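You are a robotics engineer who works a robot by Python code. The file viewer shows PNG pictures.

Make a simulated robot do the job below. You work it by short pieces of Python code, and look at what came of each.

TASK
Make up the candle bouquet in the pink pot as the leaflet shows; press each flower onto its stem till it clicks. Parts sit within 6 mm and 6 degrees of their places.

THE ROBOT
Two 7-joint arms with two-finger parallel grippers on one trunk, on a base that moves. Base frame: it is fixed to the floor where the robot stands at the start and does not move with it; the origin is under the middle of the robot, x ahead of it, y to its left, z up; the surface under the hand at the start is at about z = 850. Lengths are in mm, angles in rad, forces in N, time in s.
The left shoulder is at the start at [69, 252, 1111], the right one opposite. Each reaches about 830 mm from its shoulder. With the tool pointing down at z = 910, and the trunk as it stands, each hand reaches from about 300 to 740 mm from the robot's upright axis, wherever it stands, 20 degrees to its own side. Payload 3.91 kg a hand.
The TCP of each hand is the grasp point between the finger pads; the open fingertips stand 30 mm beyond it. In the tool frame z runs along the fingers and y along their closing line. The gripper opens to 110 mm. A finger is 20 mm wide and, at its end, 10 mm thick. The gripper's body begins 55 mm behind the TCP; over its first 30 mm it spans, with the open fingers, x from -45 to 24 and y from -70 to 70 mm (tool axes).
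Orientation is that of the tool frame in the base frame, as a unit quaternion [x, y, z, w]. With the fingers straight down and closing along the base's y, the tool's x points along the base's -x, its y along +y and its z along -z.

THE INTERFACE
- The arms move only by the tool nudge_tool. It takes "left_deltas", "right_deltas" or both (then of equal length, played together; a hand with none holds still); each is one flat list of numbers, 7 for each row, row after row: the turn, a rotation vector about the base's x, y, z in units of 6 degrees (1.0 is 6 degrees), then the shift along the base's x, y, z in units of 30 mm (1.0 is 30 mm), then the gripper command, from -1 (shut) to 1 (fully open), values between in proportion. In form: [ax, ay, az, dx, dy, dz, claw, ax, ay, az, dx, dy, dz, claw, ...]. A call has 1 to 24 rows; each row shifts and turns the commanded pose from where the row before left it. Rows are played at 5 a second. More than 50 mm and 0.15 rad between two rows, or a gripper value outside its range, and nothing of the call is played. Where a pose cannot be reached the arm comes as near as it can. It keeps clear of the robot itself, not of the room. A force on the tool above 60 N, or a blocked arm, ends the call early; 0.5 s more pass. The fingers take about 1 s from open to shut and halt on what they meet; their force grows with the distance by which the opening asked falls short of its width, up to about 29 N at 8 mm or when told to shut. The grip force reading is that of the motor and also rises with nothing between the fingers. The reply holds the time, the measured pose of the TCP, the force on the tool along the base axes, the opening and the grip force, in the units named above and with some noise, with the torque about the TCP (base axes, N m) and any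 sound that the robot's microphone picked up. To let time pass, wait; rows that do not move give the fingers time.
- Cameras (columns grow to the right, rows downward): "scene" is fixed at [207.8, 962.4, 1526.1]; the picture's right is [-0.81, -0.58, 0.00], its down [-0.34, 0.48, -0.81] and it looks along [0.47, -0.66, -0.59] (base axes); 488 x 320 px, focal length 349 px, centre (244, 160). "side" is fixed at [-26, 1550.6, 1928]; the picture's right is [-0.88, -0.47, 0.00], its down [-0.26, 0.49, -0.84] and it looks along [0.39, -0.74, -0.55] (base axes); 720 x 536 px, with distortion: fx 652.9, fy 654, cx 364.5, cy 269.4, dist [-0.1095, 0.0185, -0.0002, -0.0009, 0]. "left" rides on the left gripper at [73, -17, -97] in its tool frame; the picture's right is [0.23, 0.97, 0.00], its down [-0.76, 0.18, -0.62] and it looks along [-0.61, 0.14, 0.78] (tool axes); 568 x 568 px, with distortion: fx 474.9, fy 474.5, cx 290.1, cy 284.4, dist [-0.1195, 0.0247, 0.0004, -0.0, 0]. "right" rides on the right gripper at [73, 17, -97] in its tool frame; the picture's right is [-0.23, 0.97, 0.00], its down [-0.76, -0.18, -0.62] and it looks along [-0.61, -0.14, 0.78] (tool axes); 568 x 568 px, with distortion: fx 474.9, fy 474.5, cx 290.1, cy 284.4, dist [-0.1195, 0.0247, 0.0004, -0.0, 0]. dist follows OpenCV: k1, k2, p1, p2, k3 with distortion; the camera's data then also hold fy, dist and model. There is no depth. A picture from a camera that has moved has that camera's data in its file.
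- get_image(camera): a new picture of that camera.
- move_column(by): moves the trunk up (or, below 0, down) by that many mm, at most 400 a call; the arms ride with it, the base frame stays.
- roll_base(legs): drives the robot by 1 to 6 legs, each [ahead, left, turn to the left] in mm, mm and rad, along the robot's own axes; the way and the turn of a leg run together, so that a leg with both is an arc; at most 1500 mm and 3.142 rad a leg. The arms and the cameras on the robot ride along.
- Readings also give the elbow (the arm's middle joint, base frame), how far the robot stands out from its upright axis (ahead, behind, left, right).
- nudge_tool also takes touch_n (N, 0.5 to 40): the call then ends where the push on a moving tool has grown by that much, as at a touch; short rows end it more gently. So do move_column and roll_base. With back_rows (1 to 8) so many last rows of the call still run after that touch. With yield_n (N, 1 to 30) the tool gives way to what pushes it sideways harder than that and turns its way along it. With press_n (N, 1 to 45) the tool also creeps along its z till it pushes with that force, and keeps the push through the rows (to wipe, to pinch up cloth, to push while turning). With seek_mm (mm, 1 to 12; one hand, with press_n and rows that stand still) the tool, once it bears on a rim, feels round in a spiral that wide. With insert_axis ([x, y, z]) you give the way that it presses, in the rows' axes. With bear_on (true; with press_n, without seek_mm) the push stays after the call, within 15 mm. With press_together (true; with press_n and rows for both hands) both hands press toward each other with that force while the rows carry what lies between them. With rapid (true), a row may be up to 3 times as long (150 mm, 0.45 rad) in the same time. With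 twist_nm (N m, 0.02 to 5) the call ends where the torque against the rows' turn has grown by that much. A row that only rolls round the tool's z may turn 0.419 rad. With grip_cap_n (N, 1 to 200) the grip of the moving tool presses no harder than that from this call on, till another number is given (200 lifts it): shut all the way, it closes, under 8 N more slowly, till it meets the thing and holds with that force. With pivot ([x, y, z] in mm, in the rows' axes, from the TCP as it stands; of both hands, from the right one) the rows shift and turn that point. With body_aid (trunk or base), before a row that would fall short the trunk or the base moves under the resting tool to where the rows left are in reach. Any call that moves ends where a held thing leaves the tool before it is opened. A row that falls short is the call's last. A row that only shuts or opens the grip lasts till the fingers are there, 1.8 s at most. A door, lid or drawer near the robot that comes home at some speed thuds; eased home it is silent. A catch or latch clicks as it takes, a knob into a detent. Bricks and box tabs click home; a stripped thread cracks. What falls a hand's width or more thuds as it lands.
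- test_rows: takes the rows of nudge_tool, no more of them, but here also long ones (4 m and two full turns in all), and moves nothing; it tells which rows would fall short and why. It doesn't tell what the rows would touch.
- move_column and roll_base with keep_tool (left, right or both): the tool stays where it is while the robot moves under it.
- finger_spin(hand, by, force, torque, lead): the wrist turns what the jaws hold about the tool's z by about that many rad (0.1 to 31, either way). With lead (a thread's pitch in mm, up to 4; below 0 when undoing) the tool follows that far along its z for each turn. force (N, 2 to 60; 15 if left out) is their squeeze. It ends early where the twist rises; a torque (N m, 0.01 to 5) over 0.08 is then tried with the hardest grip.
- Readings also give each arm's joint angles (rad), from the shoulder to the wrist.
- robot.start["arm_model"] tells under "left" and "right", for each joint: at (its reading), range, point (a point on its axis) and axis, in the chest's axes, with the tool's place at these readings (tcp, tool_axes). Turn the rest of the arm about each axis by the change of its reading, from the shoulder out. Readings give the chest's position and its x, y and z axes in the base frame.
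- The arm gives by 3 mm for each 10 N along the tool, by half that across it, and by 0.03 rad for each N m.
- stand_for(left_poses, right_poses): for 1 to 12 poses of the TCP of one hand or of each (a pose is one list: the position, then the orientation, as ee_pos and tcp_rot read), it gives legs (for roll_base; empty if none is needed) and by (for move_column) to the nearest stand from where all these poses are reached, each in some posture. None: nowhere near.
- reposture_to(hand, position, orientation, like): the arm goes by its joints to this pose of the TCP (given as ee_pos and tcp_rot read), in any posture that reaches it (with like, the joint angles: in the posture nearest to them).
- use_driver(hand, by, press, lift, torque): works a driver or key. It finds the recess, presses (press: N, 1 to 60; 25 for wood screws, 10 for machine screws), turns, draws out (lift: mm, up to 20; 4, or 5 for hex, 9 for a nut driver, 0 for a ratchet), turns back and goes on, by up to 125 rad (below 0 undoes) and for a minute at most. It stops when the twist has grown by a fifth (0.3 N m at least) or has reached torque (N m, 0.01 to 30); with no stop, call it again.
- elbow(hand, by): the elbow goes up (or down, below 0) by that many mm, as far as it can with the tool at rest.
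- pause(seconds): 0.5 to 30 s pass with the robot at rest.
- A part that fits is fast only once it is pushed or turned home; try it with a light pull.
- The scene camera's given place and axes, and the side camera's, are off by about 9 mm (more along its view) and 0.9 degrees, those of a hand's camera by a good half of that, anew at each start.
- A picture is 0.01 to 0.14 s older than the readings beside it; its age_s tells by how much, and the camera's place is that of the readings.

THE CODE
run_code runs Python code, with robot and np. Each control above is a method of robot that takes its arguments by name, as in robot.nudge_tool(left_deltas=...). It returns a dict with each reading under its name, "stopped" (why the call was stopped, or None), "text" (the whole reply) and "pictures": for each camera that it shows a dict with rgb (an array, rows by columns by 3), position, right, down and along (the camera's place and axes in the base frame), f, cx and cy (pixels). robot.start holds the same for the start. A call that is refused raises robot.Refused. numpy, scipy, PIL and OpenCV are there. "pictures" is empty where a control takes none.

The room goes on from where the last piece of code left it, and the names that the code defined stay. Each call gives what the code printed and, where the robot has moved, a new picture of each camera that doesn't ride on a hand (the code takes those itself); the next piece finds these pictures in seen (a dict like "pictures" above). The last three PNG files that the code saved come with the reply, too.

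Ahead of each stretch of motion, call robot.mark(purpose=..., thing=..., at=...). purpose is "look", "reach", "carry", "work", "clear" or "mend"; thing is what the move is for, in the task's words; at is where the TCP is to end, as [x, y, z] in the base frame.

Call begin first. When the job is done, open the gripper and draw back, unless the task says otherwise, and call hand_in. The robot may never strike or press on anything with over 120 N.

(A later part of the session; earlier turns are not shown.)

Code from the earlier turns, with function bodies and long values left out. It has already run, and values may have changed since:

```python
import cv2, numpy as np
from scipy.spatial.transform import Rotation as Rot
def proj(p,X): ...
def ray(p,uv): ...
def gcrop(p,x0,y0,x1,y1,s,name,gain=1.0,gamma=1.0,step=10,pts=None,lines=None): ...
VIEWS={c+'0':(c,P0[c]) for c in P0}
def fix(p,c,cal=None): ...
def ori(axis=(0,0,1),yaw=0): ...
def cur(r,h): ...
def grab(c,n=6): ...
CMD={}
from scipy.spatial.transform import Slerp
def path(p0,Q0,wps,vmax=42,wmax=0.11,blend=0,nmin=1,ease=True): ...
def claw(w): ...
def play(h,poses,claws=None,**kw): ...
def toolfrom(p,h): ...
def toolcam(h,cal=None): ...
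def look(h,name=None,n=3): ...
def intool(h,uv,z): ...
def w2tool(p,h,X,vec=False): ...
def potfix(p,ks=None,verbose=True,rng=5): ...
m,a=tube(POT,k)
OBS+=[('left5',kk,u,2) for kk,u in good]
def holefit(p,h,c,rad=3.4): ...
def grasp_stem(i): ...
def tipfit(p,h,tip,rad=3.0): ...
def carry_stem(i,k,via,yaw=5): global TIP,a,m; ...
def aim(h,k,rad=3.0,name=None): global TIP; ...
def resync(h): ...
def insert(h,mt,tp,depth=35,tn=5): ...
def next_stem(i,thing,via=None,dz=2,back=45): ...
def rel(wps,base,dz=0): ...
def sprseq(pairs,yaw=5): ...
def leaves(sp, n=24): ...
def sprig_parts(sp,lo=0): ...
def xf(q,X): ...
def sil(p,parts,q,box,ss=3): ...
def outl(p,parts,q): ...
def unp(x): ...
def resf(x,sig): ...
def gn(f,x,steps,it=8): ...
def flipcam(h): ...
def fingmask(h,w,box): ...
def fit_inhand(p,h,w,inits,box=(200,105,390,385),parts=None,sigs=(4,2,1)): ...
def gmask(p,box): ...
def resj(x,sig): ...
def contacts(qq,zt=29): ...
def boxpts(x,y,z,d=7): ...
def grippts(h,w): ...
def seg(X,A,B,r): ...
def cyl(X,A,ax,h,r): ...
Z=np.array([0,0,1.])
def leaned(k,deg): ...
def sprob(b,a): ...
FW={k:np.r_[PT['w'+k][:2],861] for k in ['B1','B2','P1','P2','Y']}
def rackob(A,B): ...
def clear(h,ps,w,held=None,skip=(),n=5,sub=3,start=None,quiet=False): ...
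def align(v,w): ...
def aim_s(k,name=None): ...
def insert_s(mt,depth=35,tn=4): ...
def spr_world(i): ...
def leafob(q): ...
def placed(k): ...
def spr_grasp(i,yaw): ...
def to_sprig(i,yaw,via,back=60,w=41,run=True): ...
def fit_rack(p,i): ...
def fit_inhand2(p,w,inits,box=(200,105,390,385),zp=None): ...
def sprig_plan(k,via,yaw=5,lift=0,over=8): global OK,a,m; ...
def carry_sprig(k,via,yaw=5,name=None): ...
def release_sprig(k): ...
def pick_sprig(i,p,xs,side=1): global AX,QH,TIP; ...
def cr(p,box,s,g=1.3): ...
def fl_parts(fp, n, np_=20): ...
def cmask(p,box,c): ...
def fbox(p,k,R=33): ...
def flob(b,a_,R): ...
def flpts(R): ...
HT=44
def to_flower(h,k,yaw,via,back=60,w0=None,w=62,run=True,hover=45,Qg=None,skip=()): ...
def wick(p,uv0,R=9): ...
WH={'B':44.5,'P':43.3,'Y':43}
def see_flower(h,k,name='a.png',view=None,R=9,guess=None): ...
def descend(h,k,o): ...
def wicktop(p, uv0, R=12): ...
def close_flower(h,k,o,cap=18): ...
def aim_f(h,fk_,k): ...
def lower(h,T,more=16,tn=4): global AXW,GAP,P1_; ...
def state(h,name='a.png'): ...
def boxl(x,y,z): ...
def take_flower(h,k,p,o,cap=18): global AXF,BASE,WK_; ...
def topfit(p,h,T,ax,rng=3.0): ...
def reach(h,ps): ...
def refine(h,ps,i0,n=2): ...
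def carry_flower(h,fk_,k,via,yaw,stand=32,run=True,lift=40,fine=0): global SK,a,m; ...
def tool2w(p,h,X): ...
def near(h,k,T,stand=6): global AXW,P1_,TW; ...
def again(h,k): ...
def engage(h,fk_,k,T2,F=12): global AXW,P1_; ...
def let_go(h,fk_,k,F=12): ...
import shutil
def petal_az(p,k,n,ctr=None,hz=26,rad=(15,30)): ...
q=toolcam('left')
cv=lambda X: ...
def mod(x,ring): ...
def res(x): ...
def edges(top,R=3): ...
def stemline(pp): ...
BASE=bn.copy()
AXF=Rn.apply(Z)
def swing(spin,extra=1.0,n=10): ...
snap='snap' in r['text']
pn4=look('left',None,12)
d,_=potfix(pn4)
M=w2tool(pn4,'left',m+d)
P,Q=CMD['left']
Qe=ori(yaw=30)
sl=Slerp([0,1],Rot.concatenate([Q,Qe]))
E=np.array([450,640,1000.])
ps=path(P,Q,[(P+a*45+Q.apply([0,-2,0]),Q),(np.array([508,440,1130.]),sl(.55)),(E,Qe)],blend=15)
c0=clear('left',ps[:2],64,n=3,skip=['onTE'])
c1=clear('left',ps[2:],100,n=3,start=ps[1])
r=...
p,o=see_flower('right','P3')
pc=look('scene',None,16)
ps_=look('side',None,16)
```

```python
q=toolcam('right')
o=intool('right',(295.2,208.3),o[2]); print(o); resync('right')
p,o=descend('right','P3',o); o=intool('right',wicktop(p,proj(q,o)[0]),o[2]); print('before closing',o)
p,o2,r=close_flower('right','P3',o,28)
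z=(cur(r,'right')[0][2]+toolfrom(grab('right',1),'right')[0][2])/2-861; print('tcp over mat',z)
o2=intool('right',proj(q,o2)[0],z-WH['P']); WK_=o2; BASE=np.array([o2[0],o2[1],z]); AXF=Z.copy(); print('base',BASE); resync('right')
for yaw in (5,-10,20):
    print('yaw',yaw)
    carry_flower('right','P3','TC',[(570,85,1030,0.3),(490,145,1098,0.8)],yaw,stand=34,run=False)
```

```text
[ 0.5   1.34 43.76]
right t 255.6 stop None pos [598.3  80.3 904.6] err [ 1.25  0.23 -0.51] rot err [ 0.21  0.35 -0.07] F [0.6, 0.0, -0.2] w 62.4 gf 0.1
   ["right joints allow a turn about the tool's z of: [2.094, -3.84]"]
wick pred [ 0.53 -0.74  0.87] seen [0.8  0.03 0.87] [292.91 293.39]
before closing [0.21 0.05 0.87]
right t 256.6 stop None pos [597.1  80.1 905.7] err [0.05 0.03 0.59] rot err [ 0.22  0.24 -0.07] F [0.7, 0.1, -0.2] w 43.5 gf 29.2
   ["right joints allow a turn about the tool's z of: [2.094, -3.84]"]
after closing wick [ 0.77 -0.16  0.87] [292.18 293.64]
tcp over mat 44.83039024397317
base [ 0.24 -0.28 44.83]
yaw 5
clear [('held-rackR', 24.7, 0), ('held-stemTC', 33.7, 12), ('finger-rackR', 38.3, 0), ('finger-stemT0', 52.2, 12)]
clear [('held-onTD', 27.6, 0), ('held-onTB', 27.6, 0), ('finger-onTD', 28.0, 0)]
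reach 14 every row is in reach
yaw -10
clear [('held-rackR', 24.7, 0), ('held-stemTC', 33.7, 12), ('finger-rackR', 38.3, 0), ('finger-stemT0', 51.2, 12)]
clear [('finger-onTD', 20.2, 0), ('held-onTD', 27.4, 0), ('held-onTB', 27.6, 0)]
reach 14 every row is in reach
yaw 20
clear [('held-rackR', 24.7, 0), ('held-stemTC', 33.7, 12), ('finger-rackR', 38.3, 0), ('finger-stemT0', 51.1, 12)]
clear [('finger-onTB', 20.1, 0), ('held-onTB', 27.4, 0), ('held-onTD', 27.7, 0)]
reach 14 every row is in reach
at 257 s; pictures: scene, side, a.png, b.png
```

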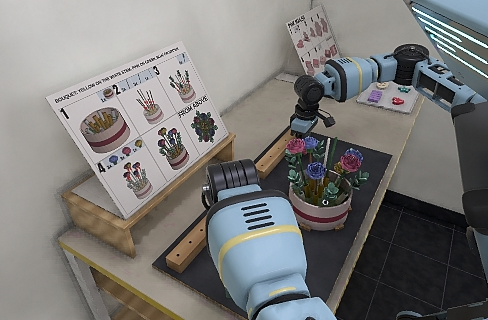

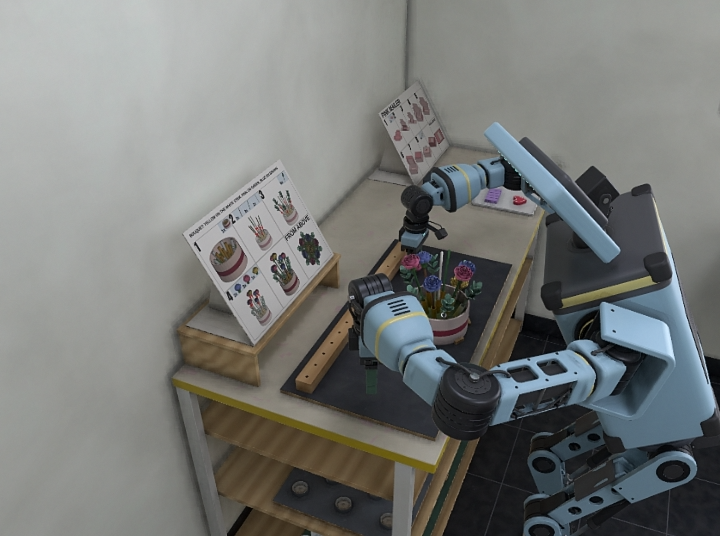

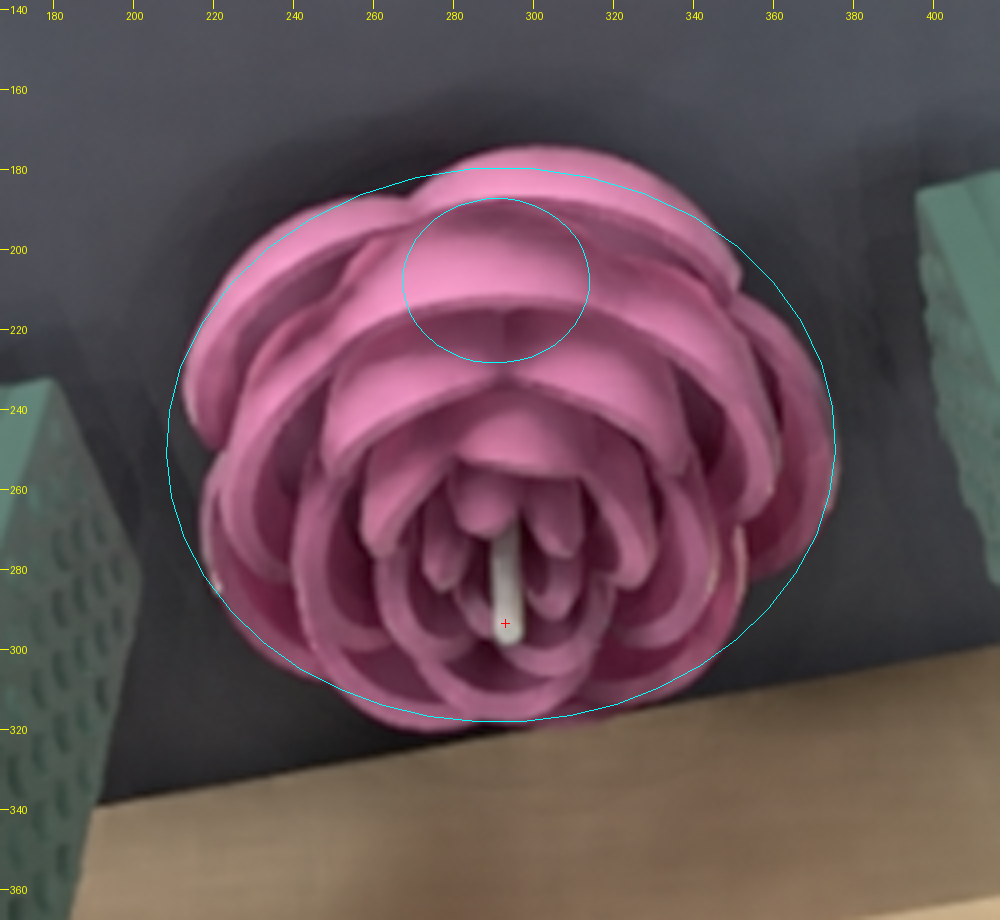

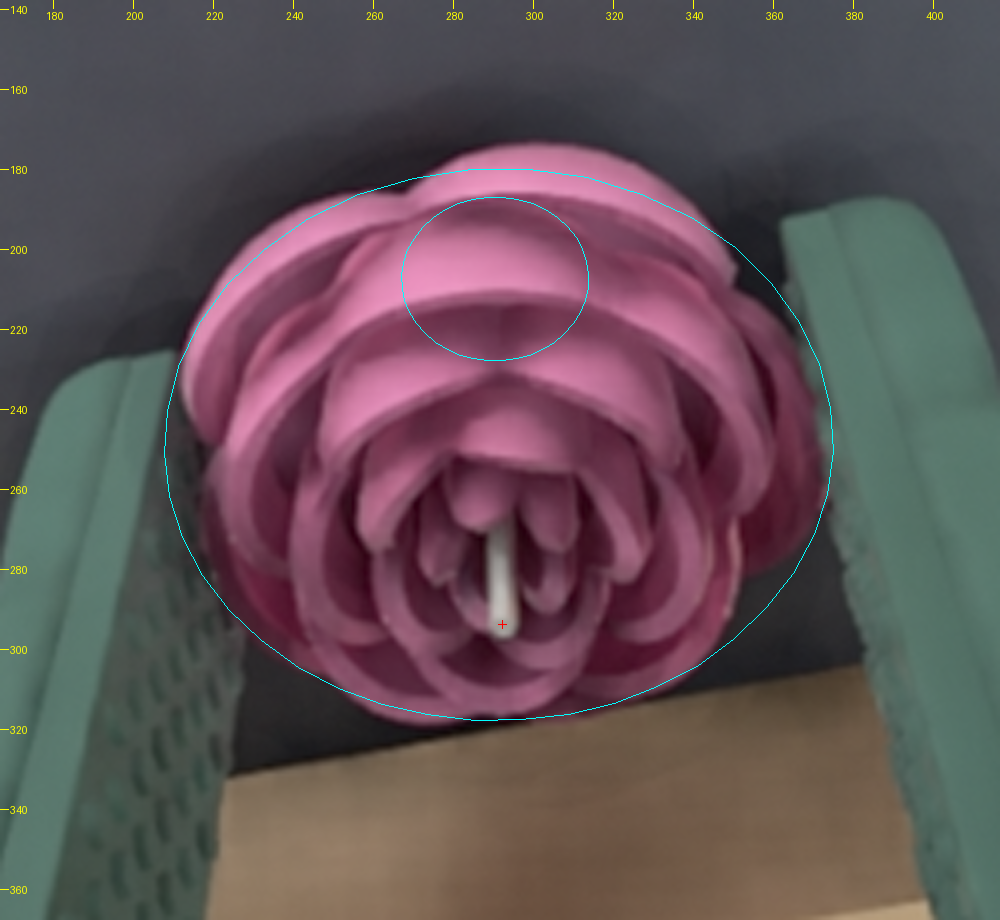

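```python
if carry_flower('right','P3','TC',[(570,85,1030,0.3),(490,145,1098,0.8)],5,stand=35):
    T,sa=aim_f('right','P3','TC')
```

```text
clear [('held-rackR', 24.7, 0), ('held-stemTC', 34.7, 12), ('finger-rackR', 38.3, 0), ('finger-stemT0', 52.9, 12)]
clear [('held-onTD', 27.6, 0), ('held-onTB', 27.6, 0), ('finger-onTD', 28.0, 0)]
reach 14 every row is in reach
right t 259.6 stop None pos [ 448.4  189.5 1130.7] err [-1.45 -0.41 -0.62] rot err [-0.16  0.23  0.01] F [-0.1, 0.1, -0.4] w 43.5 gf 29.0
   ["right joints allow a turn about the tool's z of: [1.92, -4.363]"]
pot shift [-0.27 -1.43 -0.53] [('T0', 86, [-0.1, 0.1]), ('TC', 60, [-0.0, 0.2]), ('TD', 56, [-0.1, -0.1]), ('TE', 66, [-0.0, 0.0]), ('TF', 55, [-0.1, 0.0]), ('Td', 71, [0.2, -0.1]), ('Te', 58, [0.3, -0.1])]
wick now [ 0.3  -0.26  1.53] was [ 0.24 -0.28  1.53]
top pred [-0.57 -0.57 78.75] seen [-1.14 -2.54 78.76] 42 stem axis deg [0.02 1.16] base [ 0.24 -0.28 44.83]
at 260 s; pictures: scene, side, a.png, b.png
```

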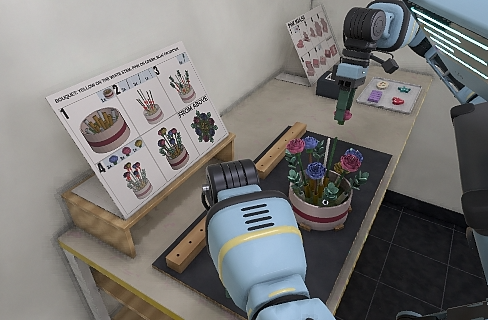

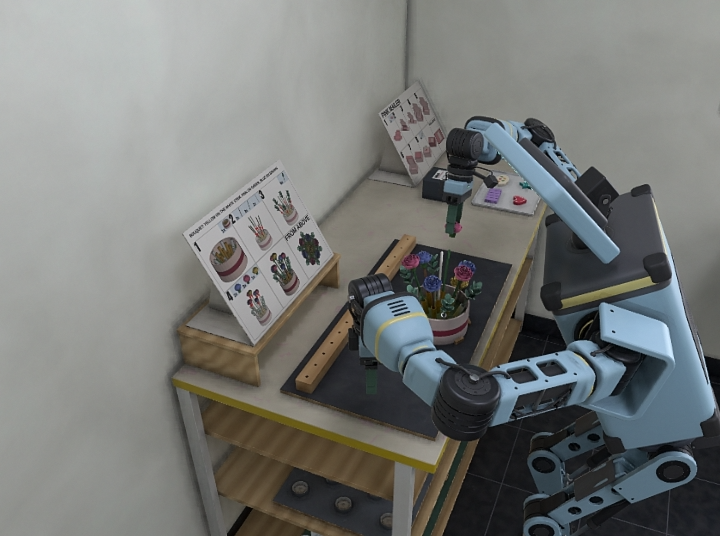

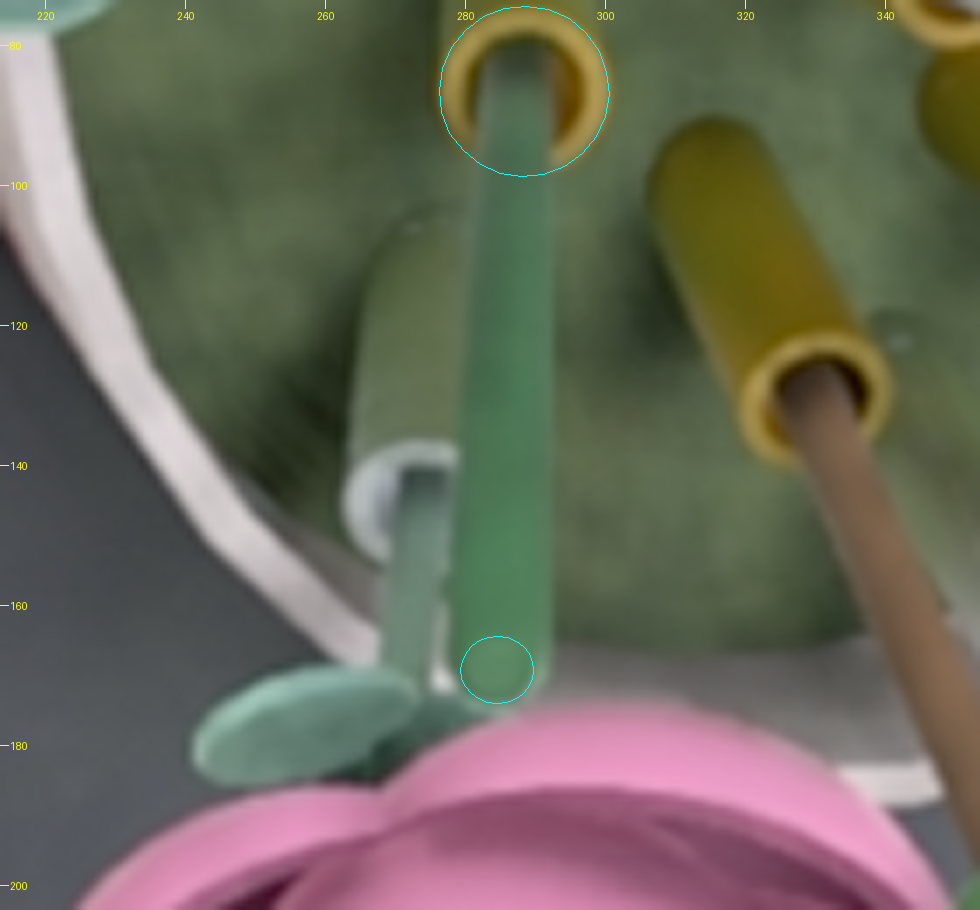

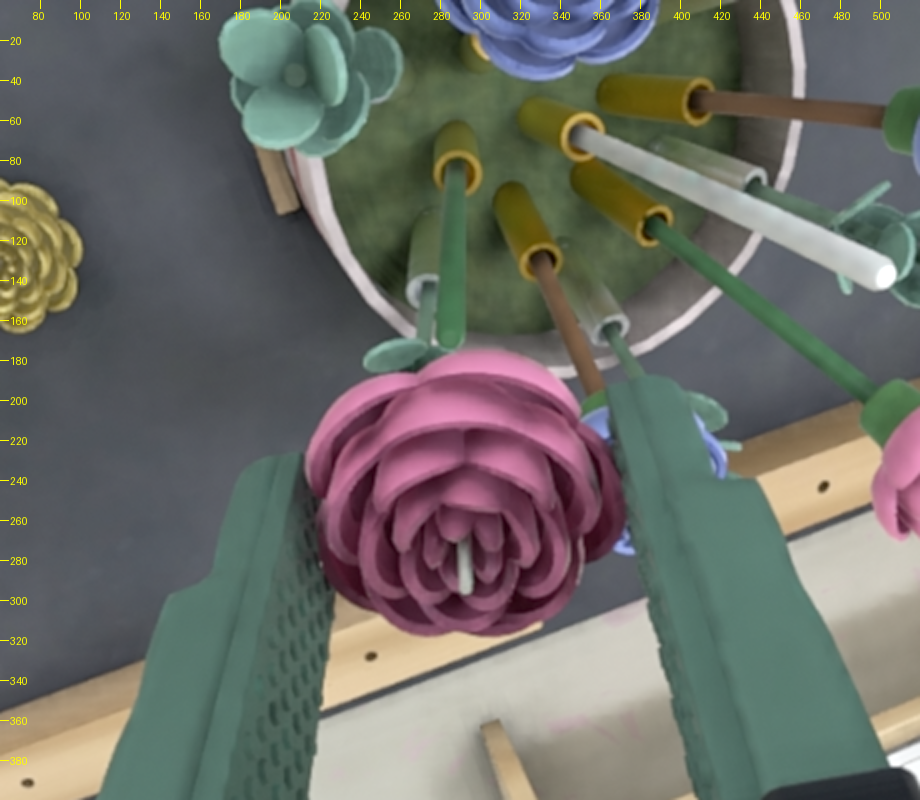

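```python
T=intool('right',(284.7,169.3),78.75); print(T)
resync('right'); T2=near('right','TC',T)
if np.linalg.norm((T2-BASE)[:2])<3.5:
    shutil.copy('a.png','b.png'); snap=engage('right','P3','TC',T2)
```

```text
[-1.15 -2.52 78.75]
top in pot frame [ 448.65  209.46 1053.87] nominal [ 447.9   211.27 1054.42]
lat [-1.38 -2.24  0.  ] gap 33.919609756026844
right t 260.6 stop None pos [ 450.5  194.8 1103.2] err [ 0.8  -0.1   0.38] rot err [-0.16  0.24 -0.11] F [-0.4, 0.8, -1.5] w 43.5 gf 28.9
   ["right joints allow a turn about the tool's z of: [1.92, -4.363]"]
pot shift [-0.44 -1.64 -1.55] [('T0', 84, [-0.1, -0.0]), ('TC', 61, [0.0, 0.2]), ('TD', 59, [0.0, -0.0]), ('TE', 74, [0.1, -0.0]), ('TF', 60, [-0.1, 0.2]), ('Tc', 57, [-0.4, -0.2]), ('Td', 85, [0.1, -0.0]), ('Te', 62, [0.3, -0.1])]
now top [ 1.26  0.   51.31] lat [1.03 0.28 0.  ] gap 6.48278724149371 stem axis [-0.09  1.08]
right t 261.8 stop None pos [ 450.1  197.9 1095.8] err [0.89 0.94 1.94] rot err [ 0.22 -0.27  0.14] F [-0.7, -0.5, -0.3] w 43.5 gf 29.1
   ["right joints allow a turn about the tool's z of: [1.745, -4.363]"]
right t 263.6 stop None pos [ 449.5  201.7 1084.3] err [ 0.29  4.74 -9.56] rot err [ 0.45 -0.26  0.14] F [0.5, -2.0, 12.1] w 43.5 gf 28.5
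   ["right joints allow a turn about the tool's z of: [1.745, -4.363]", 'heard: snap']
engaged 13.046072964644388 wick [ 0.14 -0.27  1.53] was [ 0.24 -0.28  1.53] [292.3  293.94] M [0.0, 0.08, 0.03]
mouth [  0.15  -0.18 143.75] socket depth 13.079148196819688 snap True
at 264 s; pictures: scene, side, b.png, a.png
```

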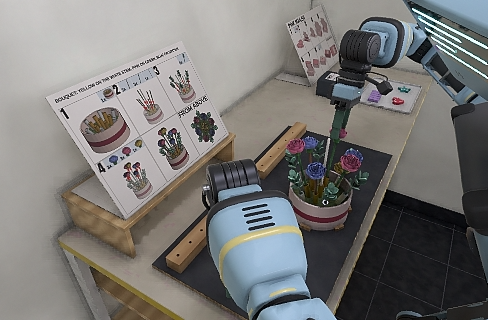

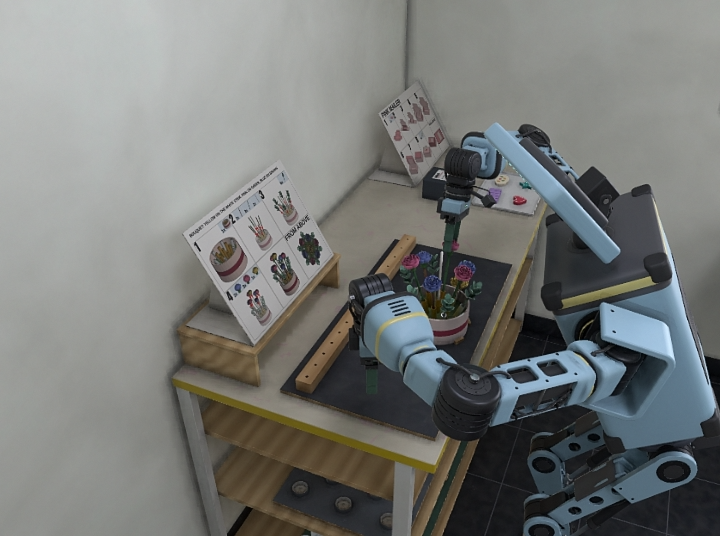

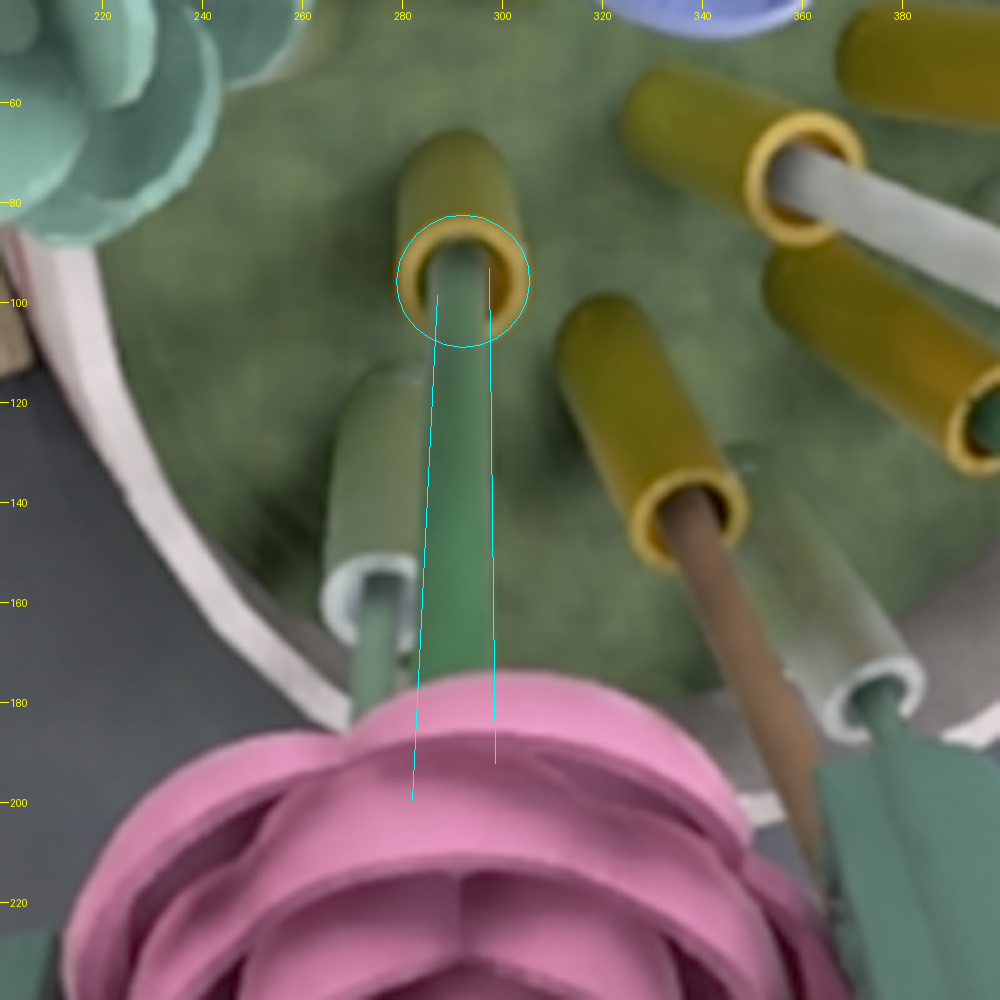

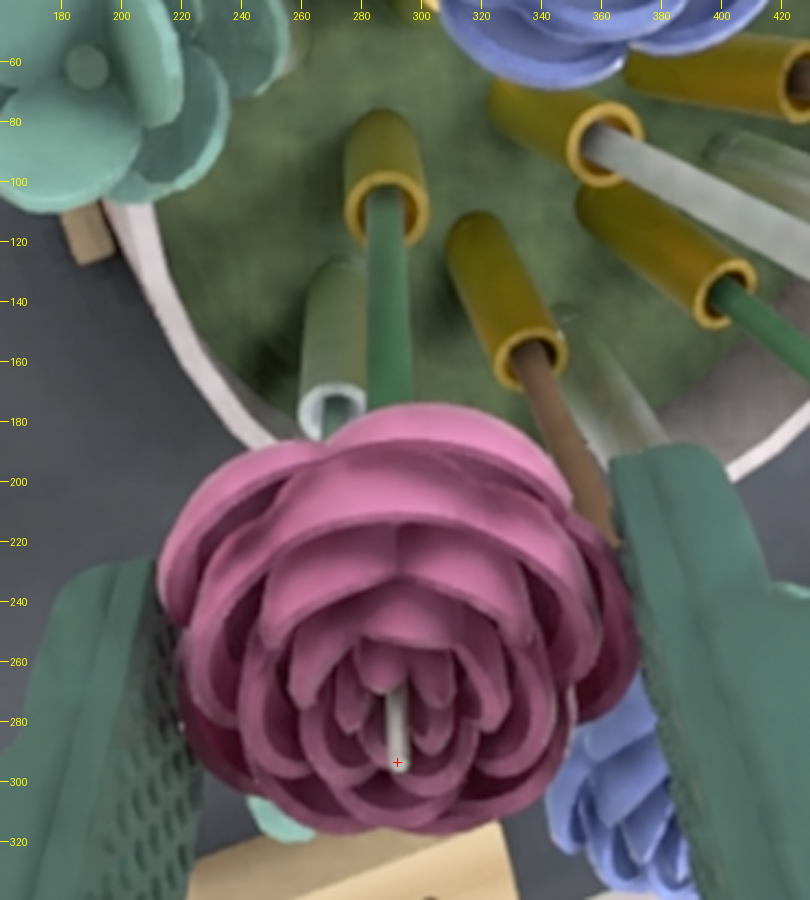

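```python
let_go('right','P3','TC'); resync('right')
for yaw,via in [(85,[(450,120,1140,0.35),(451,80,1070,0.95)]),(-5,[(450,110,1130,0.5),(451,85,1060,1)]),(40,[(450,110,1130,0.5),(451,85,1060,1)])]:
    print('yaw',yaw); to_flower('right','Y',yaw,via,back=45,w=68,skip=['onTC'],run=False)
```

```text
right t 264.5 stop None pos [ 449.1  199.2 1085.3] err [-0.4 -2.5  1. ] rot err [ 0.34 -0.26  0.14] F [0.3, 0.4, 0.4] w 54.4 gf 0.1
   ["right joints allow a turn about the tool's z of: [1.745, -4.363]"]
after release wick [ 0.17 -1.44  1.53] was [ 0.24 -0.28  1.53]
yaw 85
clear [('finger-stemTC', 23.5, 0), ('finger-onTD', 32.2, 0), ('finger-onTB', 32.2, 0)]
clear [('finger-fY', 23.5, 15), ('finger-onTC', 25.5, 0), ('body-spTb', 29.4, 14)]
clear [('finger-fY', 7.1, 0), ('back-spTb', 24.4, 0), ('body-spTb', 29.4, 0)]
reach 20 every row is in reach
yaw -5
clear [('finger-stemTC', 23.4, 0), ('finger-onTD', 31.9, 0), ('finger-onTB', 32.0, 0)]
clear [('body-onTC', 16.7, 4), ('body-spTc', 20.4, 6), ('body-spTb', 23.3, 6)]
clear [('finger-fY', 7.1, 0), ('back-spTb', 19.3, 0), ('body-spTc', 20.4, 0)]
reach 11 every row is in reach
yaw 40
clear [('finger-stemTC', 23.6, 0), ('finger-onTD', 32.2, 0), ('finger-onTB', 32.3, 0)]
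clear [('body-onTC', 6.1, 6), ('back-onTC', 7.2, 8), ('body-spTb', 19.2, 8)]
clear [('finger-fY', 7.1, 0), ('back-onTC', 7.2, 0), ('body-pot', 18.1, 0)]
reach 13 every row is in reach
at 264 s; pictures: scene, side, c.png
```

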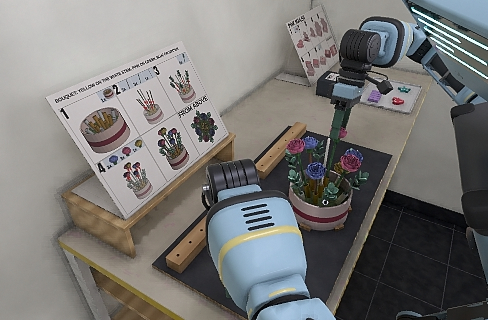

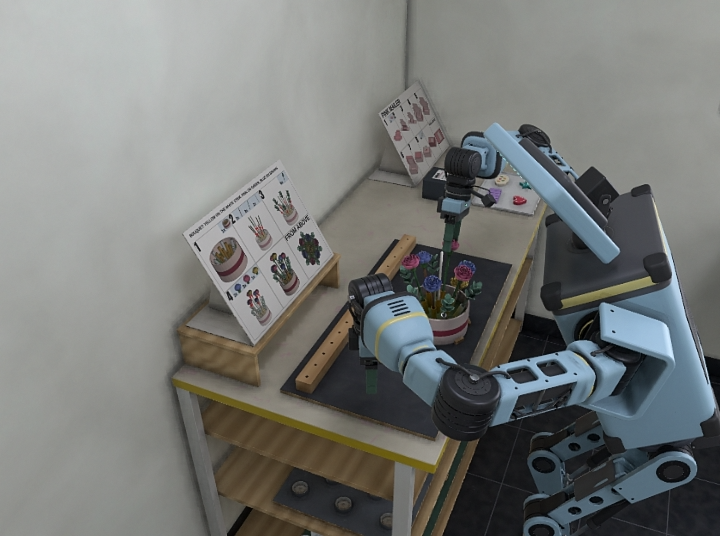

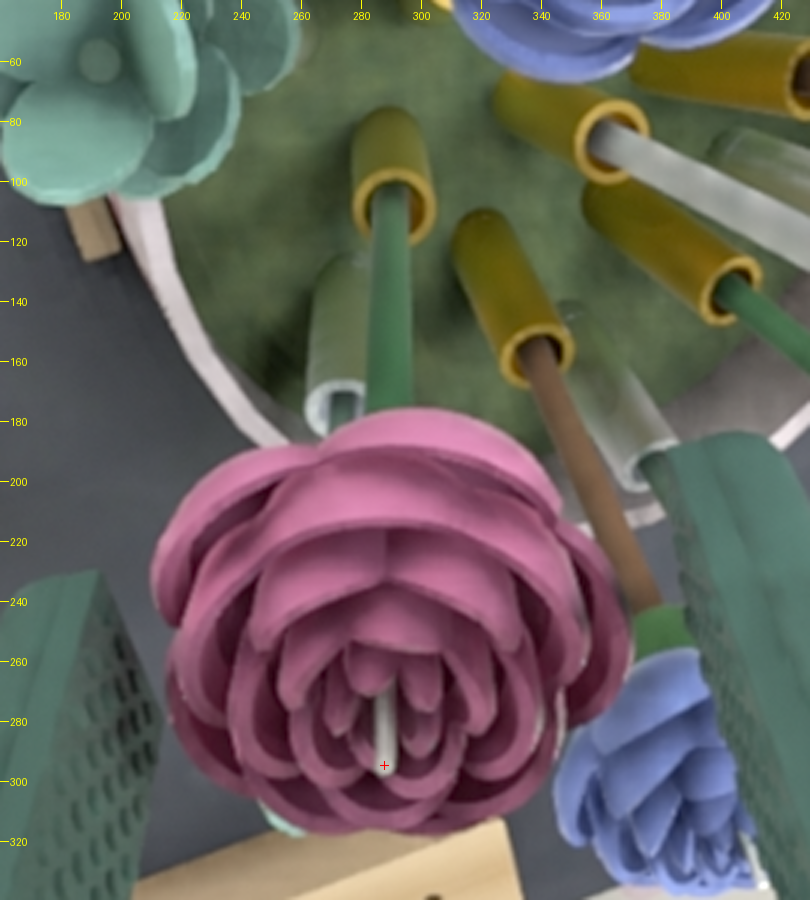

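```python
r=to_flower('right','Y',85,[(450,120,1140,0.35),(451,80,1070,0.95)],back=45,w=68,skip=['onTC'])
if r:
    p,o=see_flower('right','Y'); print(petal_az(p,'Y',8,rad=(15,33))); gcrop(p,0,0,568,568,2,'b.png',1.3,.75,step=20)
```

```text
clear [('finger-stemTC', 23.5, 0), ('finger-onTD', 32.2, 0), ('finger-onTB', 32.2, 0)]
clear [('finger-fY', 23.5, 15), ('finger-onTC', 25.5, 0), ('body-spTb', 29.4, 14)]
clear [('finger-fY', 7.1, 0), ('back-spTb', 24.4, 0), ('body-spTb', 29.4, 0)]
reach 20 every row is in reach
right t 268.7 stop None pos [451.7  97.4 949.5] err [ 0.84 -1.59 -0.5 ] rot err [ 0.02  0.49 -0.11] F [-0.1, 0.3, 0.4] w 68.3 gf 0.0
   ["right joints allow a turn about the tool's z of: [3.142, -2.793]"]
wick pred [-0.45 -0.22 45.93] seen [-2.4   1.92 45.93] [298.81 212.24]
(np.float64(37.36689031885585), np.float64(1.2156702976009162), np.float64(25.61895467144285))
at 269 s; pictures: scene, side, a.png, b.png
```

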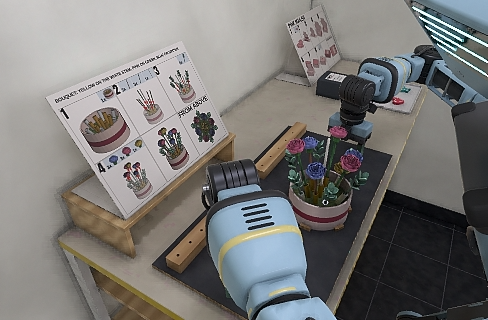

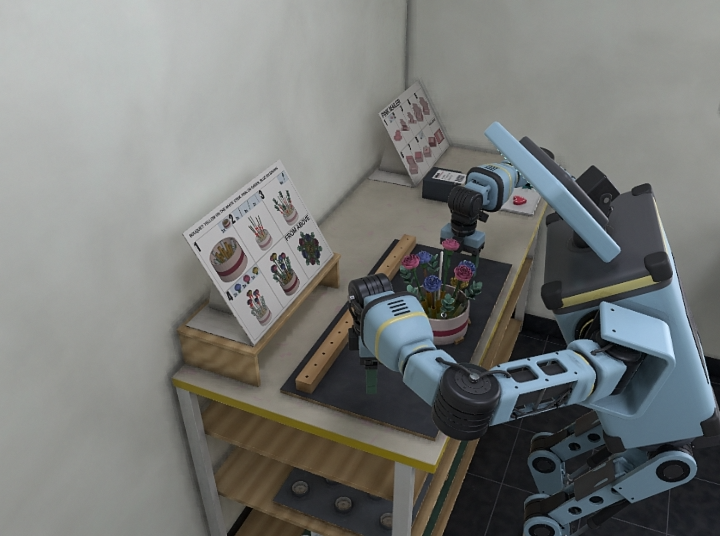

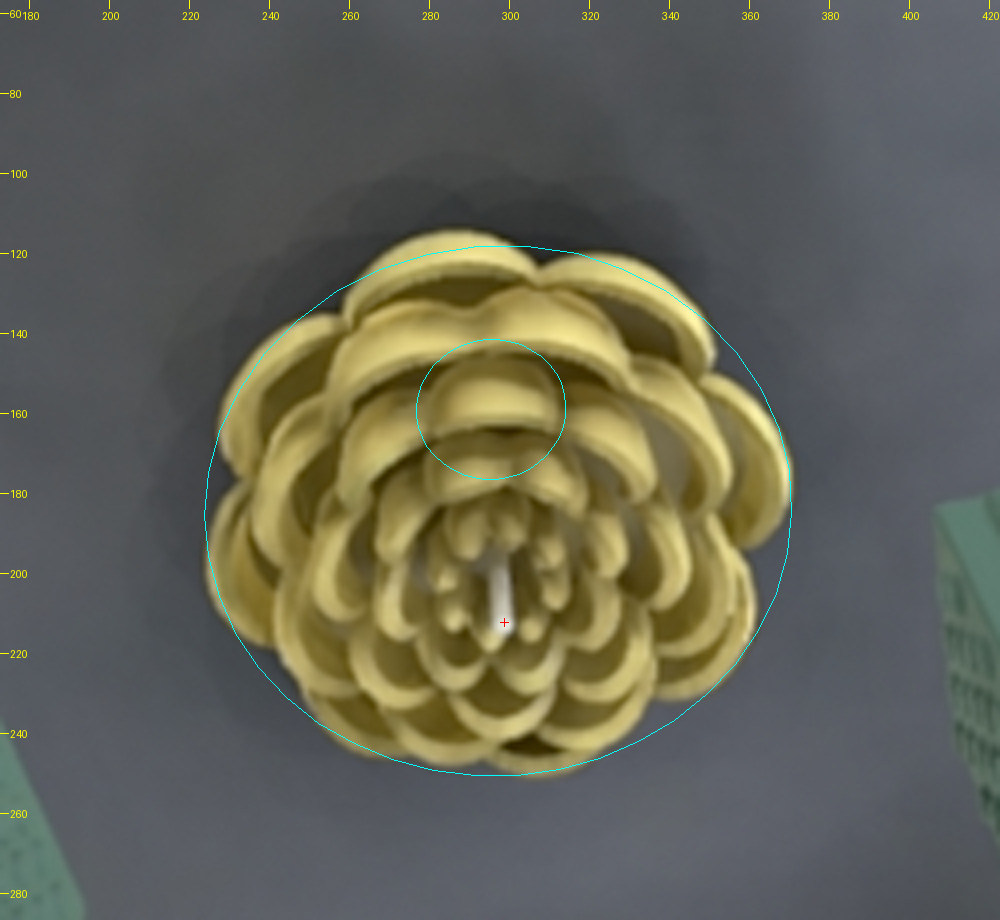

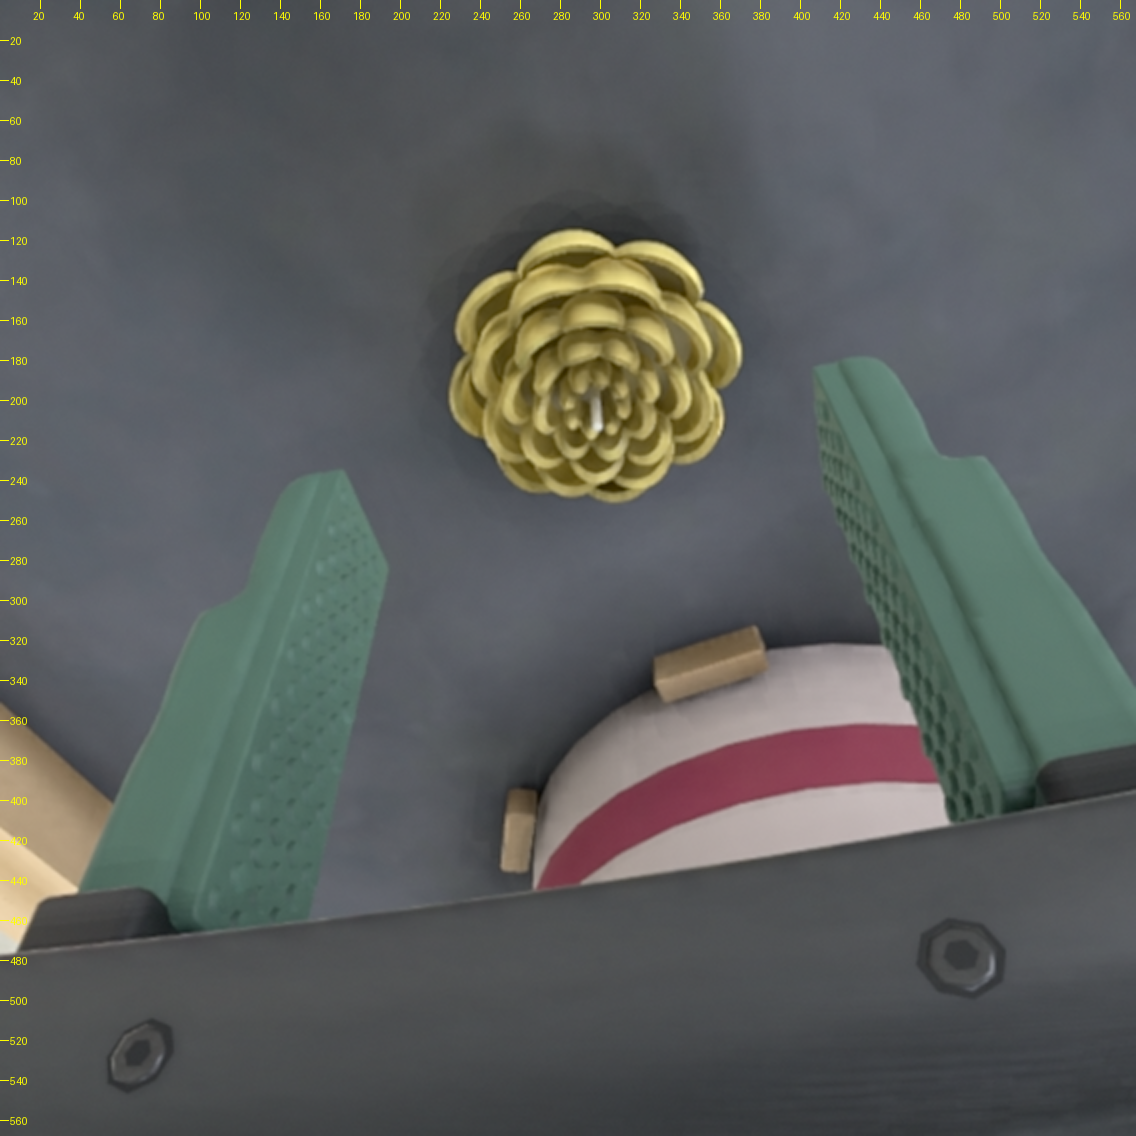

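```python
VIEWS['yh']=('right',grab('right',6)); ph=p
print([(o_[0],o_[1],np.round(o_[2],1)) for o_ in OBS if 'Y' in str(o_[1])])
c=FW['Y']+Z*43; lst=[]
for name,(h,pp) in VIEWS.items():
    if h not in ('left','right'): continue
    pf=fix(pp,h); 
    if (c-pf['position'])@pf['along']<30: continue
    uv=proj(pf,c)[0]
    if 15<uv[0]<553 and 15<uv[1]<553: 
        v=c-pf['position']; lst.append(name); print(name,h,uv.round(1),pf['position'].round(0),np.linalg.norm(v).round(0),(v/np.linalg.norm(v)).round(2))
```

```text
[('right0', 'wY', array([370.6,  87.4])), ('right1', 'wY', array([ 46.8, 156.2]))]
right0 right [370.7  87.3] [ 355.   66. 1214.] 326.0 [ 0.29  0.1  -0.95]
right1 right [ 47.  157.4] [ 366.  294. 1215.] 377.0 [ 0.23 -0.52 -0.83]
right6 right [ 50.7 234.2] [ 253.  283. 1136.] 356.0 [ 0.56 -0.52 -0.65]
yh right [291.1 208.5] [ 429.   26. 1040.] 156.0 [ 0.14  0.47 -0.87]
at 269 s; pictures: none, as the robot has not moved
```

```python
def tri(obs):
    A_=np.zeros((3,3)); b_=np.zeros(3)
    for pf,uv,w in obs:
        d_=ray(pf,np.array(uv,float)); d_=d_/np.linalg.norm(d_); Mx=(np.eye(3)-np.outer(d_,d_))*w; A_+=Mx; b_+=Mx@pf['position']
    X=np.linalg.solve(A_,b_); return X,[np.round(proj(pf,X)[0]-uv,1) for pf,uv,w in obs]
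v0=fix(VIEWS['right0'][1],'right'); v1=fix(VIEWS['right1'][1],'right')
print(tri([(v0,(370.6,87.4),1),(v1,(46.8,156.2),1),(ph,(298.3,212.6),1)]))
print(tri([(v0,(370.6,87.4),1),(v1,(46.8,156.2),1)]))
print(tri([(v1,(46.8,156.2),1),(ph,(298.3,212.6),1)]))
print(HT)
```

```text
(array([449.62,  99.71, 905.65]), [array([ 1.3, -1.5]), array([-0.8,  0.3]), array([-2.8, -0.8])])
(array([450.59,  98.97, 903.58]), [array([-0.1, -0.7]), array([0.2, 0.6])])
(array([449.22, 100.37, 905.66]), [array([-0.3, -0.5]), array([-1. ,  0.5])])
44
at 269 s; pictures: none, as the robot has not moved
```

```python
WH['Y']=43.4
o=intool('right',(298.3,212.6),o[2]-0.4); print(o); resync('right')
p,o=descend('right','Y',o); o=intool('right',wicktop(p,proj(q,o)[0]),o[2]); print('before closing',o)
p,o2,r=close_flower('right','Y',o,28)
z=(cur(r,'right')[0][2]+toolfrom(grab('right',1),'right')[0][2])/2-861; print('tcp over mat',z)
o2=intool('right',proj(q,o2)[0],z-WH['Y']); WK_=o2; BASE=np.array([o2[0],o2[1],z]); AXF=Z.copy(); print('base',BASE); resync('right')
for yaw in (85,65,45):
    print('yaw',yaw)
    carry_flower('right','Y','T0',[(450,102,1085,0.1),(446,190,1135,0.6)],yaw,stand=38,run=False)
```

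```text
[-2.27  1.77 45.53]
right t 270.0 stop None pos [450.  101.1 905.4] err [0.24 0.68 0.62] rot err [ 0.02  0.49 -0.11] F [0.9, 0.1, -0.4] w 68.3 gf 0.0
   ["right joints allow a turn about the tool's z of: [3.142, -2.793]"]
wick pred [ 2.54 -0.74  1.07] seen [0.51 0.31 1.07] [294.24 293.56]
before closing [-0.16  0.08  1.07]
right t 271.0 stop None pos [449.9 101.1 905.5] err [0.14 0.68 0.72] rot err [ 0.02  0.49 -0.11] F [-0.2, 0.0, 0.5] w 49.1 gf 29.2
   ["right joints allow a turn about the tool's z of: [3.142, -2.793]"]
after closing wick [-0.1  -0.15  1.07] [293.03 295.73]
tcp over mat 44.554314824420885
base [-0.17 -0.16 44.55]
yaw 85
clear [('back-spTb', 22.2, 0), ('body-spTb', 27.1, 3), ('back-onTC', 27.3, 2), ('body-onTC', 37.1, 4)]
clear [('finger-onTA', 14.4, 0), ('finger-onTE', 21.1, 0), ('held-onTA', 29.6, 0)]
reach 16 every row is in reach
yaw 65
clear [('back-spTb', 22.2, 0), ('body-spTb', 27.0, 3), ('back-onTC', 27.3, 2), ('body-onTC', 37.0, 4)]
clear [('finger-onTA', 14.9, 0), ('held-onTA', 29.6, 0), ('held-onTC', 29.9, 0)]
reach 16 every row is in reach
yaw 45
clear [('back-spTb', 22.2, 0), ('body-spTb', 26.8, 3), ('back-onTC', 27.3, 2), ('body-onTC', 36.9, 5)]
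clear [('finger-onTA', 14.2, 0), ('finger-onTC', 21.3, 0), ('held-onTA', 29.7, 0)]
reach 17 every row is in reach
at 271 s; pictures: scene, side, a.png, b.png
```

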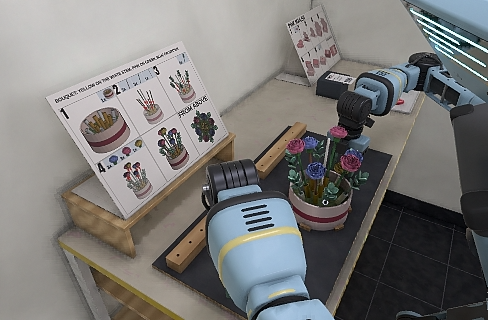

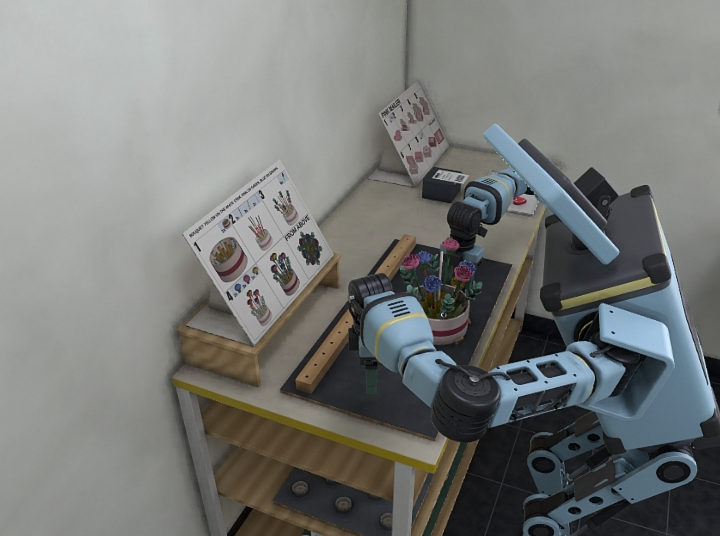

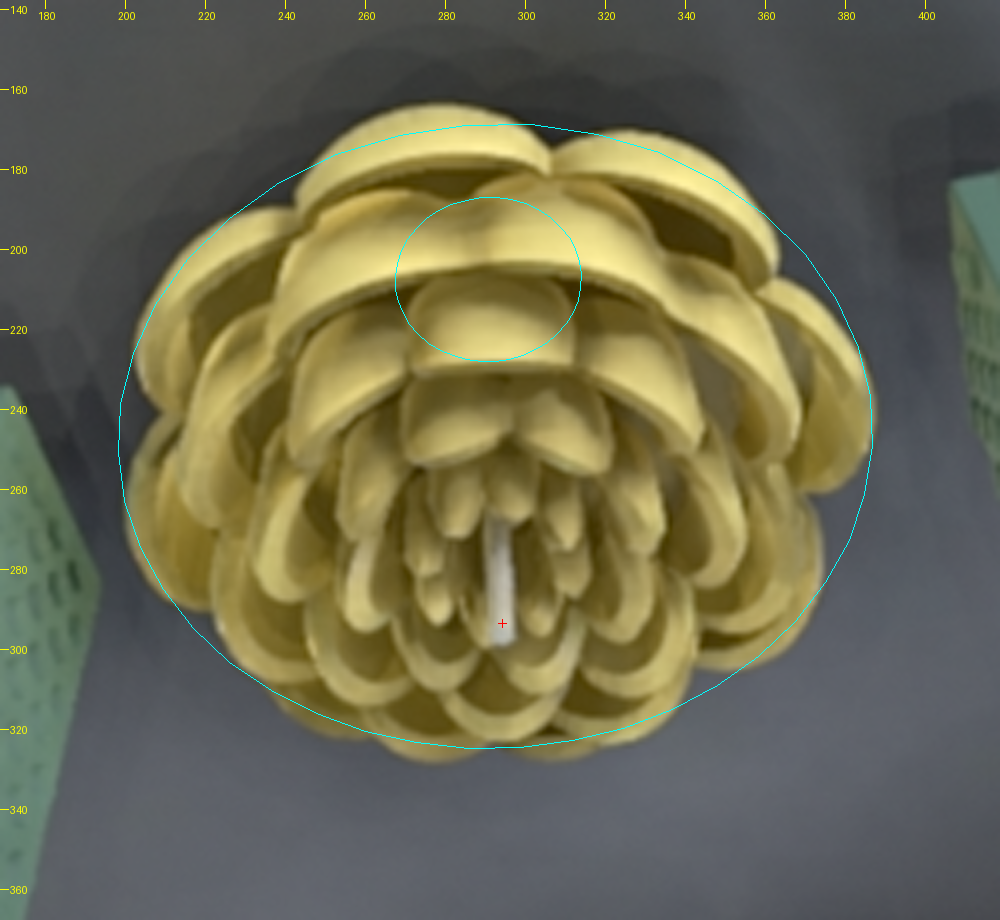

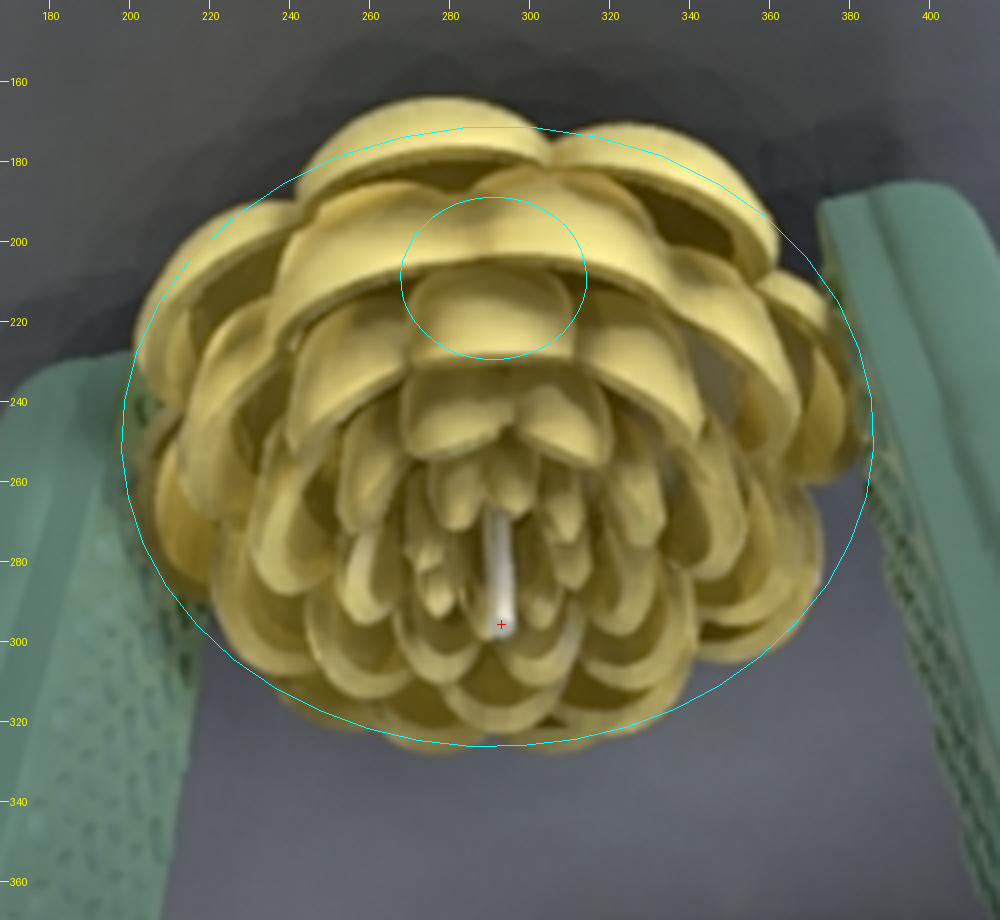

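```python
if carry_flower('right','Y','T0',[(450,100,1085,0.1),(446,185,1138,0.6)],85,stand=43):
    T,sa=aim_f('right','Y','T0')
```

```text
clear [('back-spTb', 22.2, 0), ('body-spTb', 27.2, 2), ('back-onTC', 27.3, 2), ('body-onTC', 37.6, 4)]
clear [('finger-onTA', 14.4, 0), ('finger-onTE', 21.1, 0), ('held-onTA', 29.6, 0)]
reach 16 every row is in reach
right t 274.5 stop None pos [ 440.8  283.3 1177.5] err [-1.41  3.23 -0.03] rot err [ 0.02  0.49 -0.11] F [0.0, -0.2, -0.1] w 49.1 gf 28.8
   ["right joints allow a turn about the tool's z of: [3.142, -3.142]"]
pot shift [-2.46  1.26  0.03] [('T0', 124, [0.0, 0.1]), ('TA', 108, [-0.1, 0.0]), ('TB', 59, [0.2, -0.1]), ('TD', 67, [-0.1, -0.0]), ('TE', 76, [-0.1, 0.0]), ('Td', 86, [0.1, -0.0]), ('Te', 105, [0.0, -0.0]), ('Tf', 99, [-0.0, 0.0])]
wick now [-0.15 -0.2   1.15] was [-0.17 -0.16  1.15]
top pred [ 0.97 -1.71 86.54] seen [-1.69 -2.19 86.53] 120 stem axis deg [ 1.   -0.33] base [-0.17 -0.16 44.55]
at 274 s; pictures: scene, side, a.png, b.png
```

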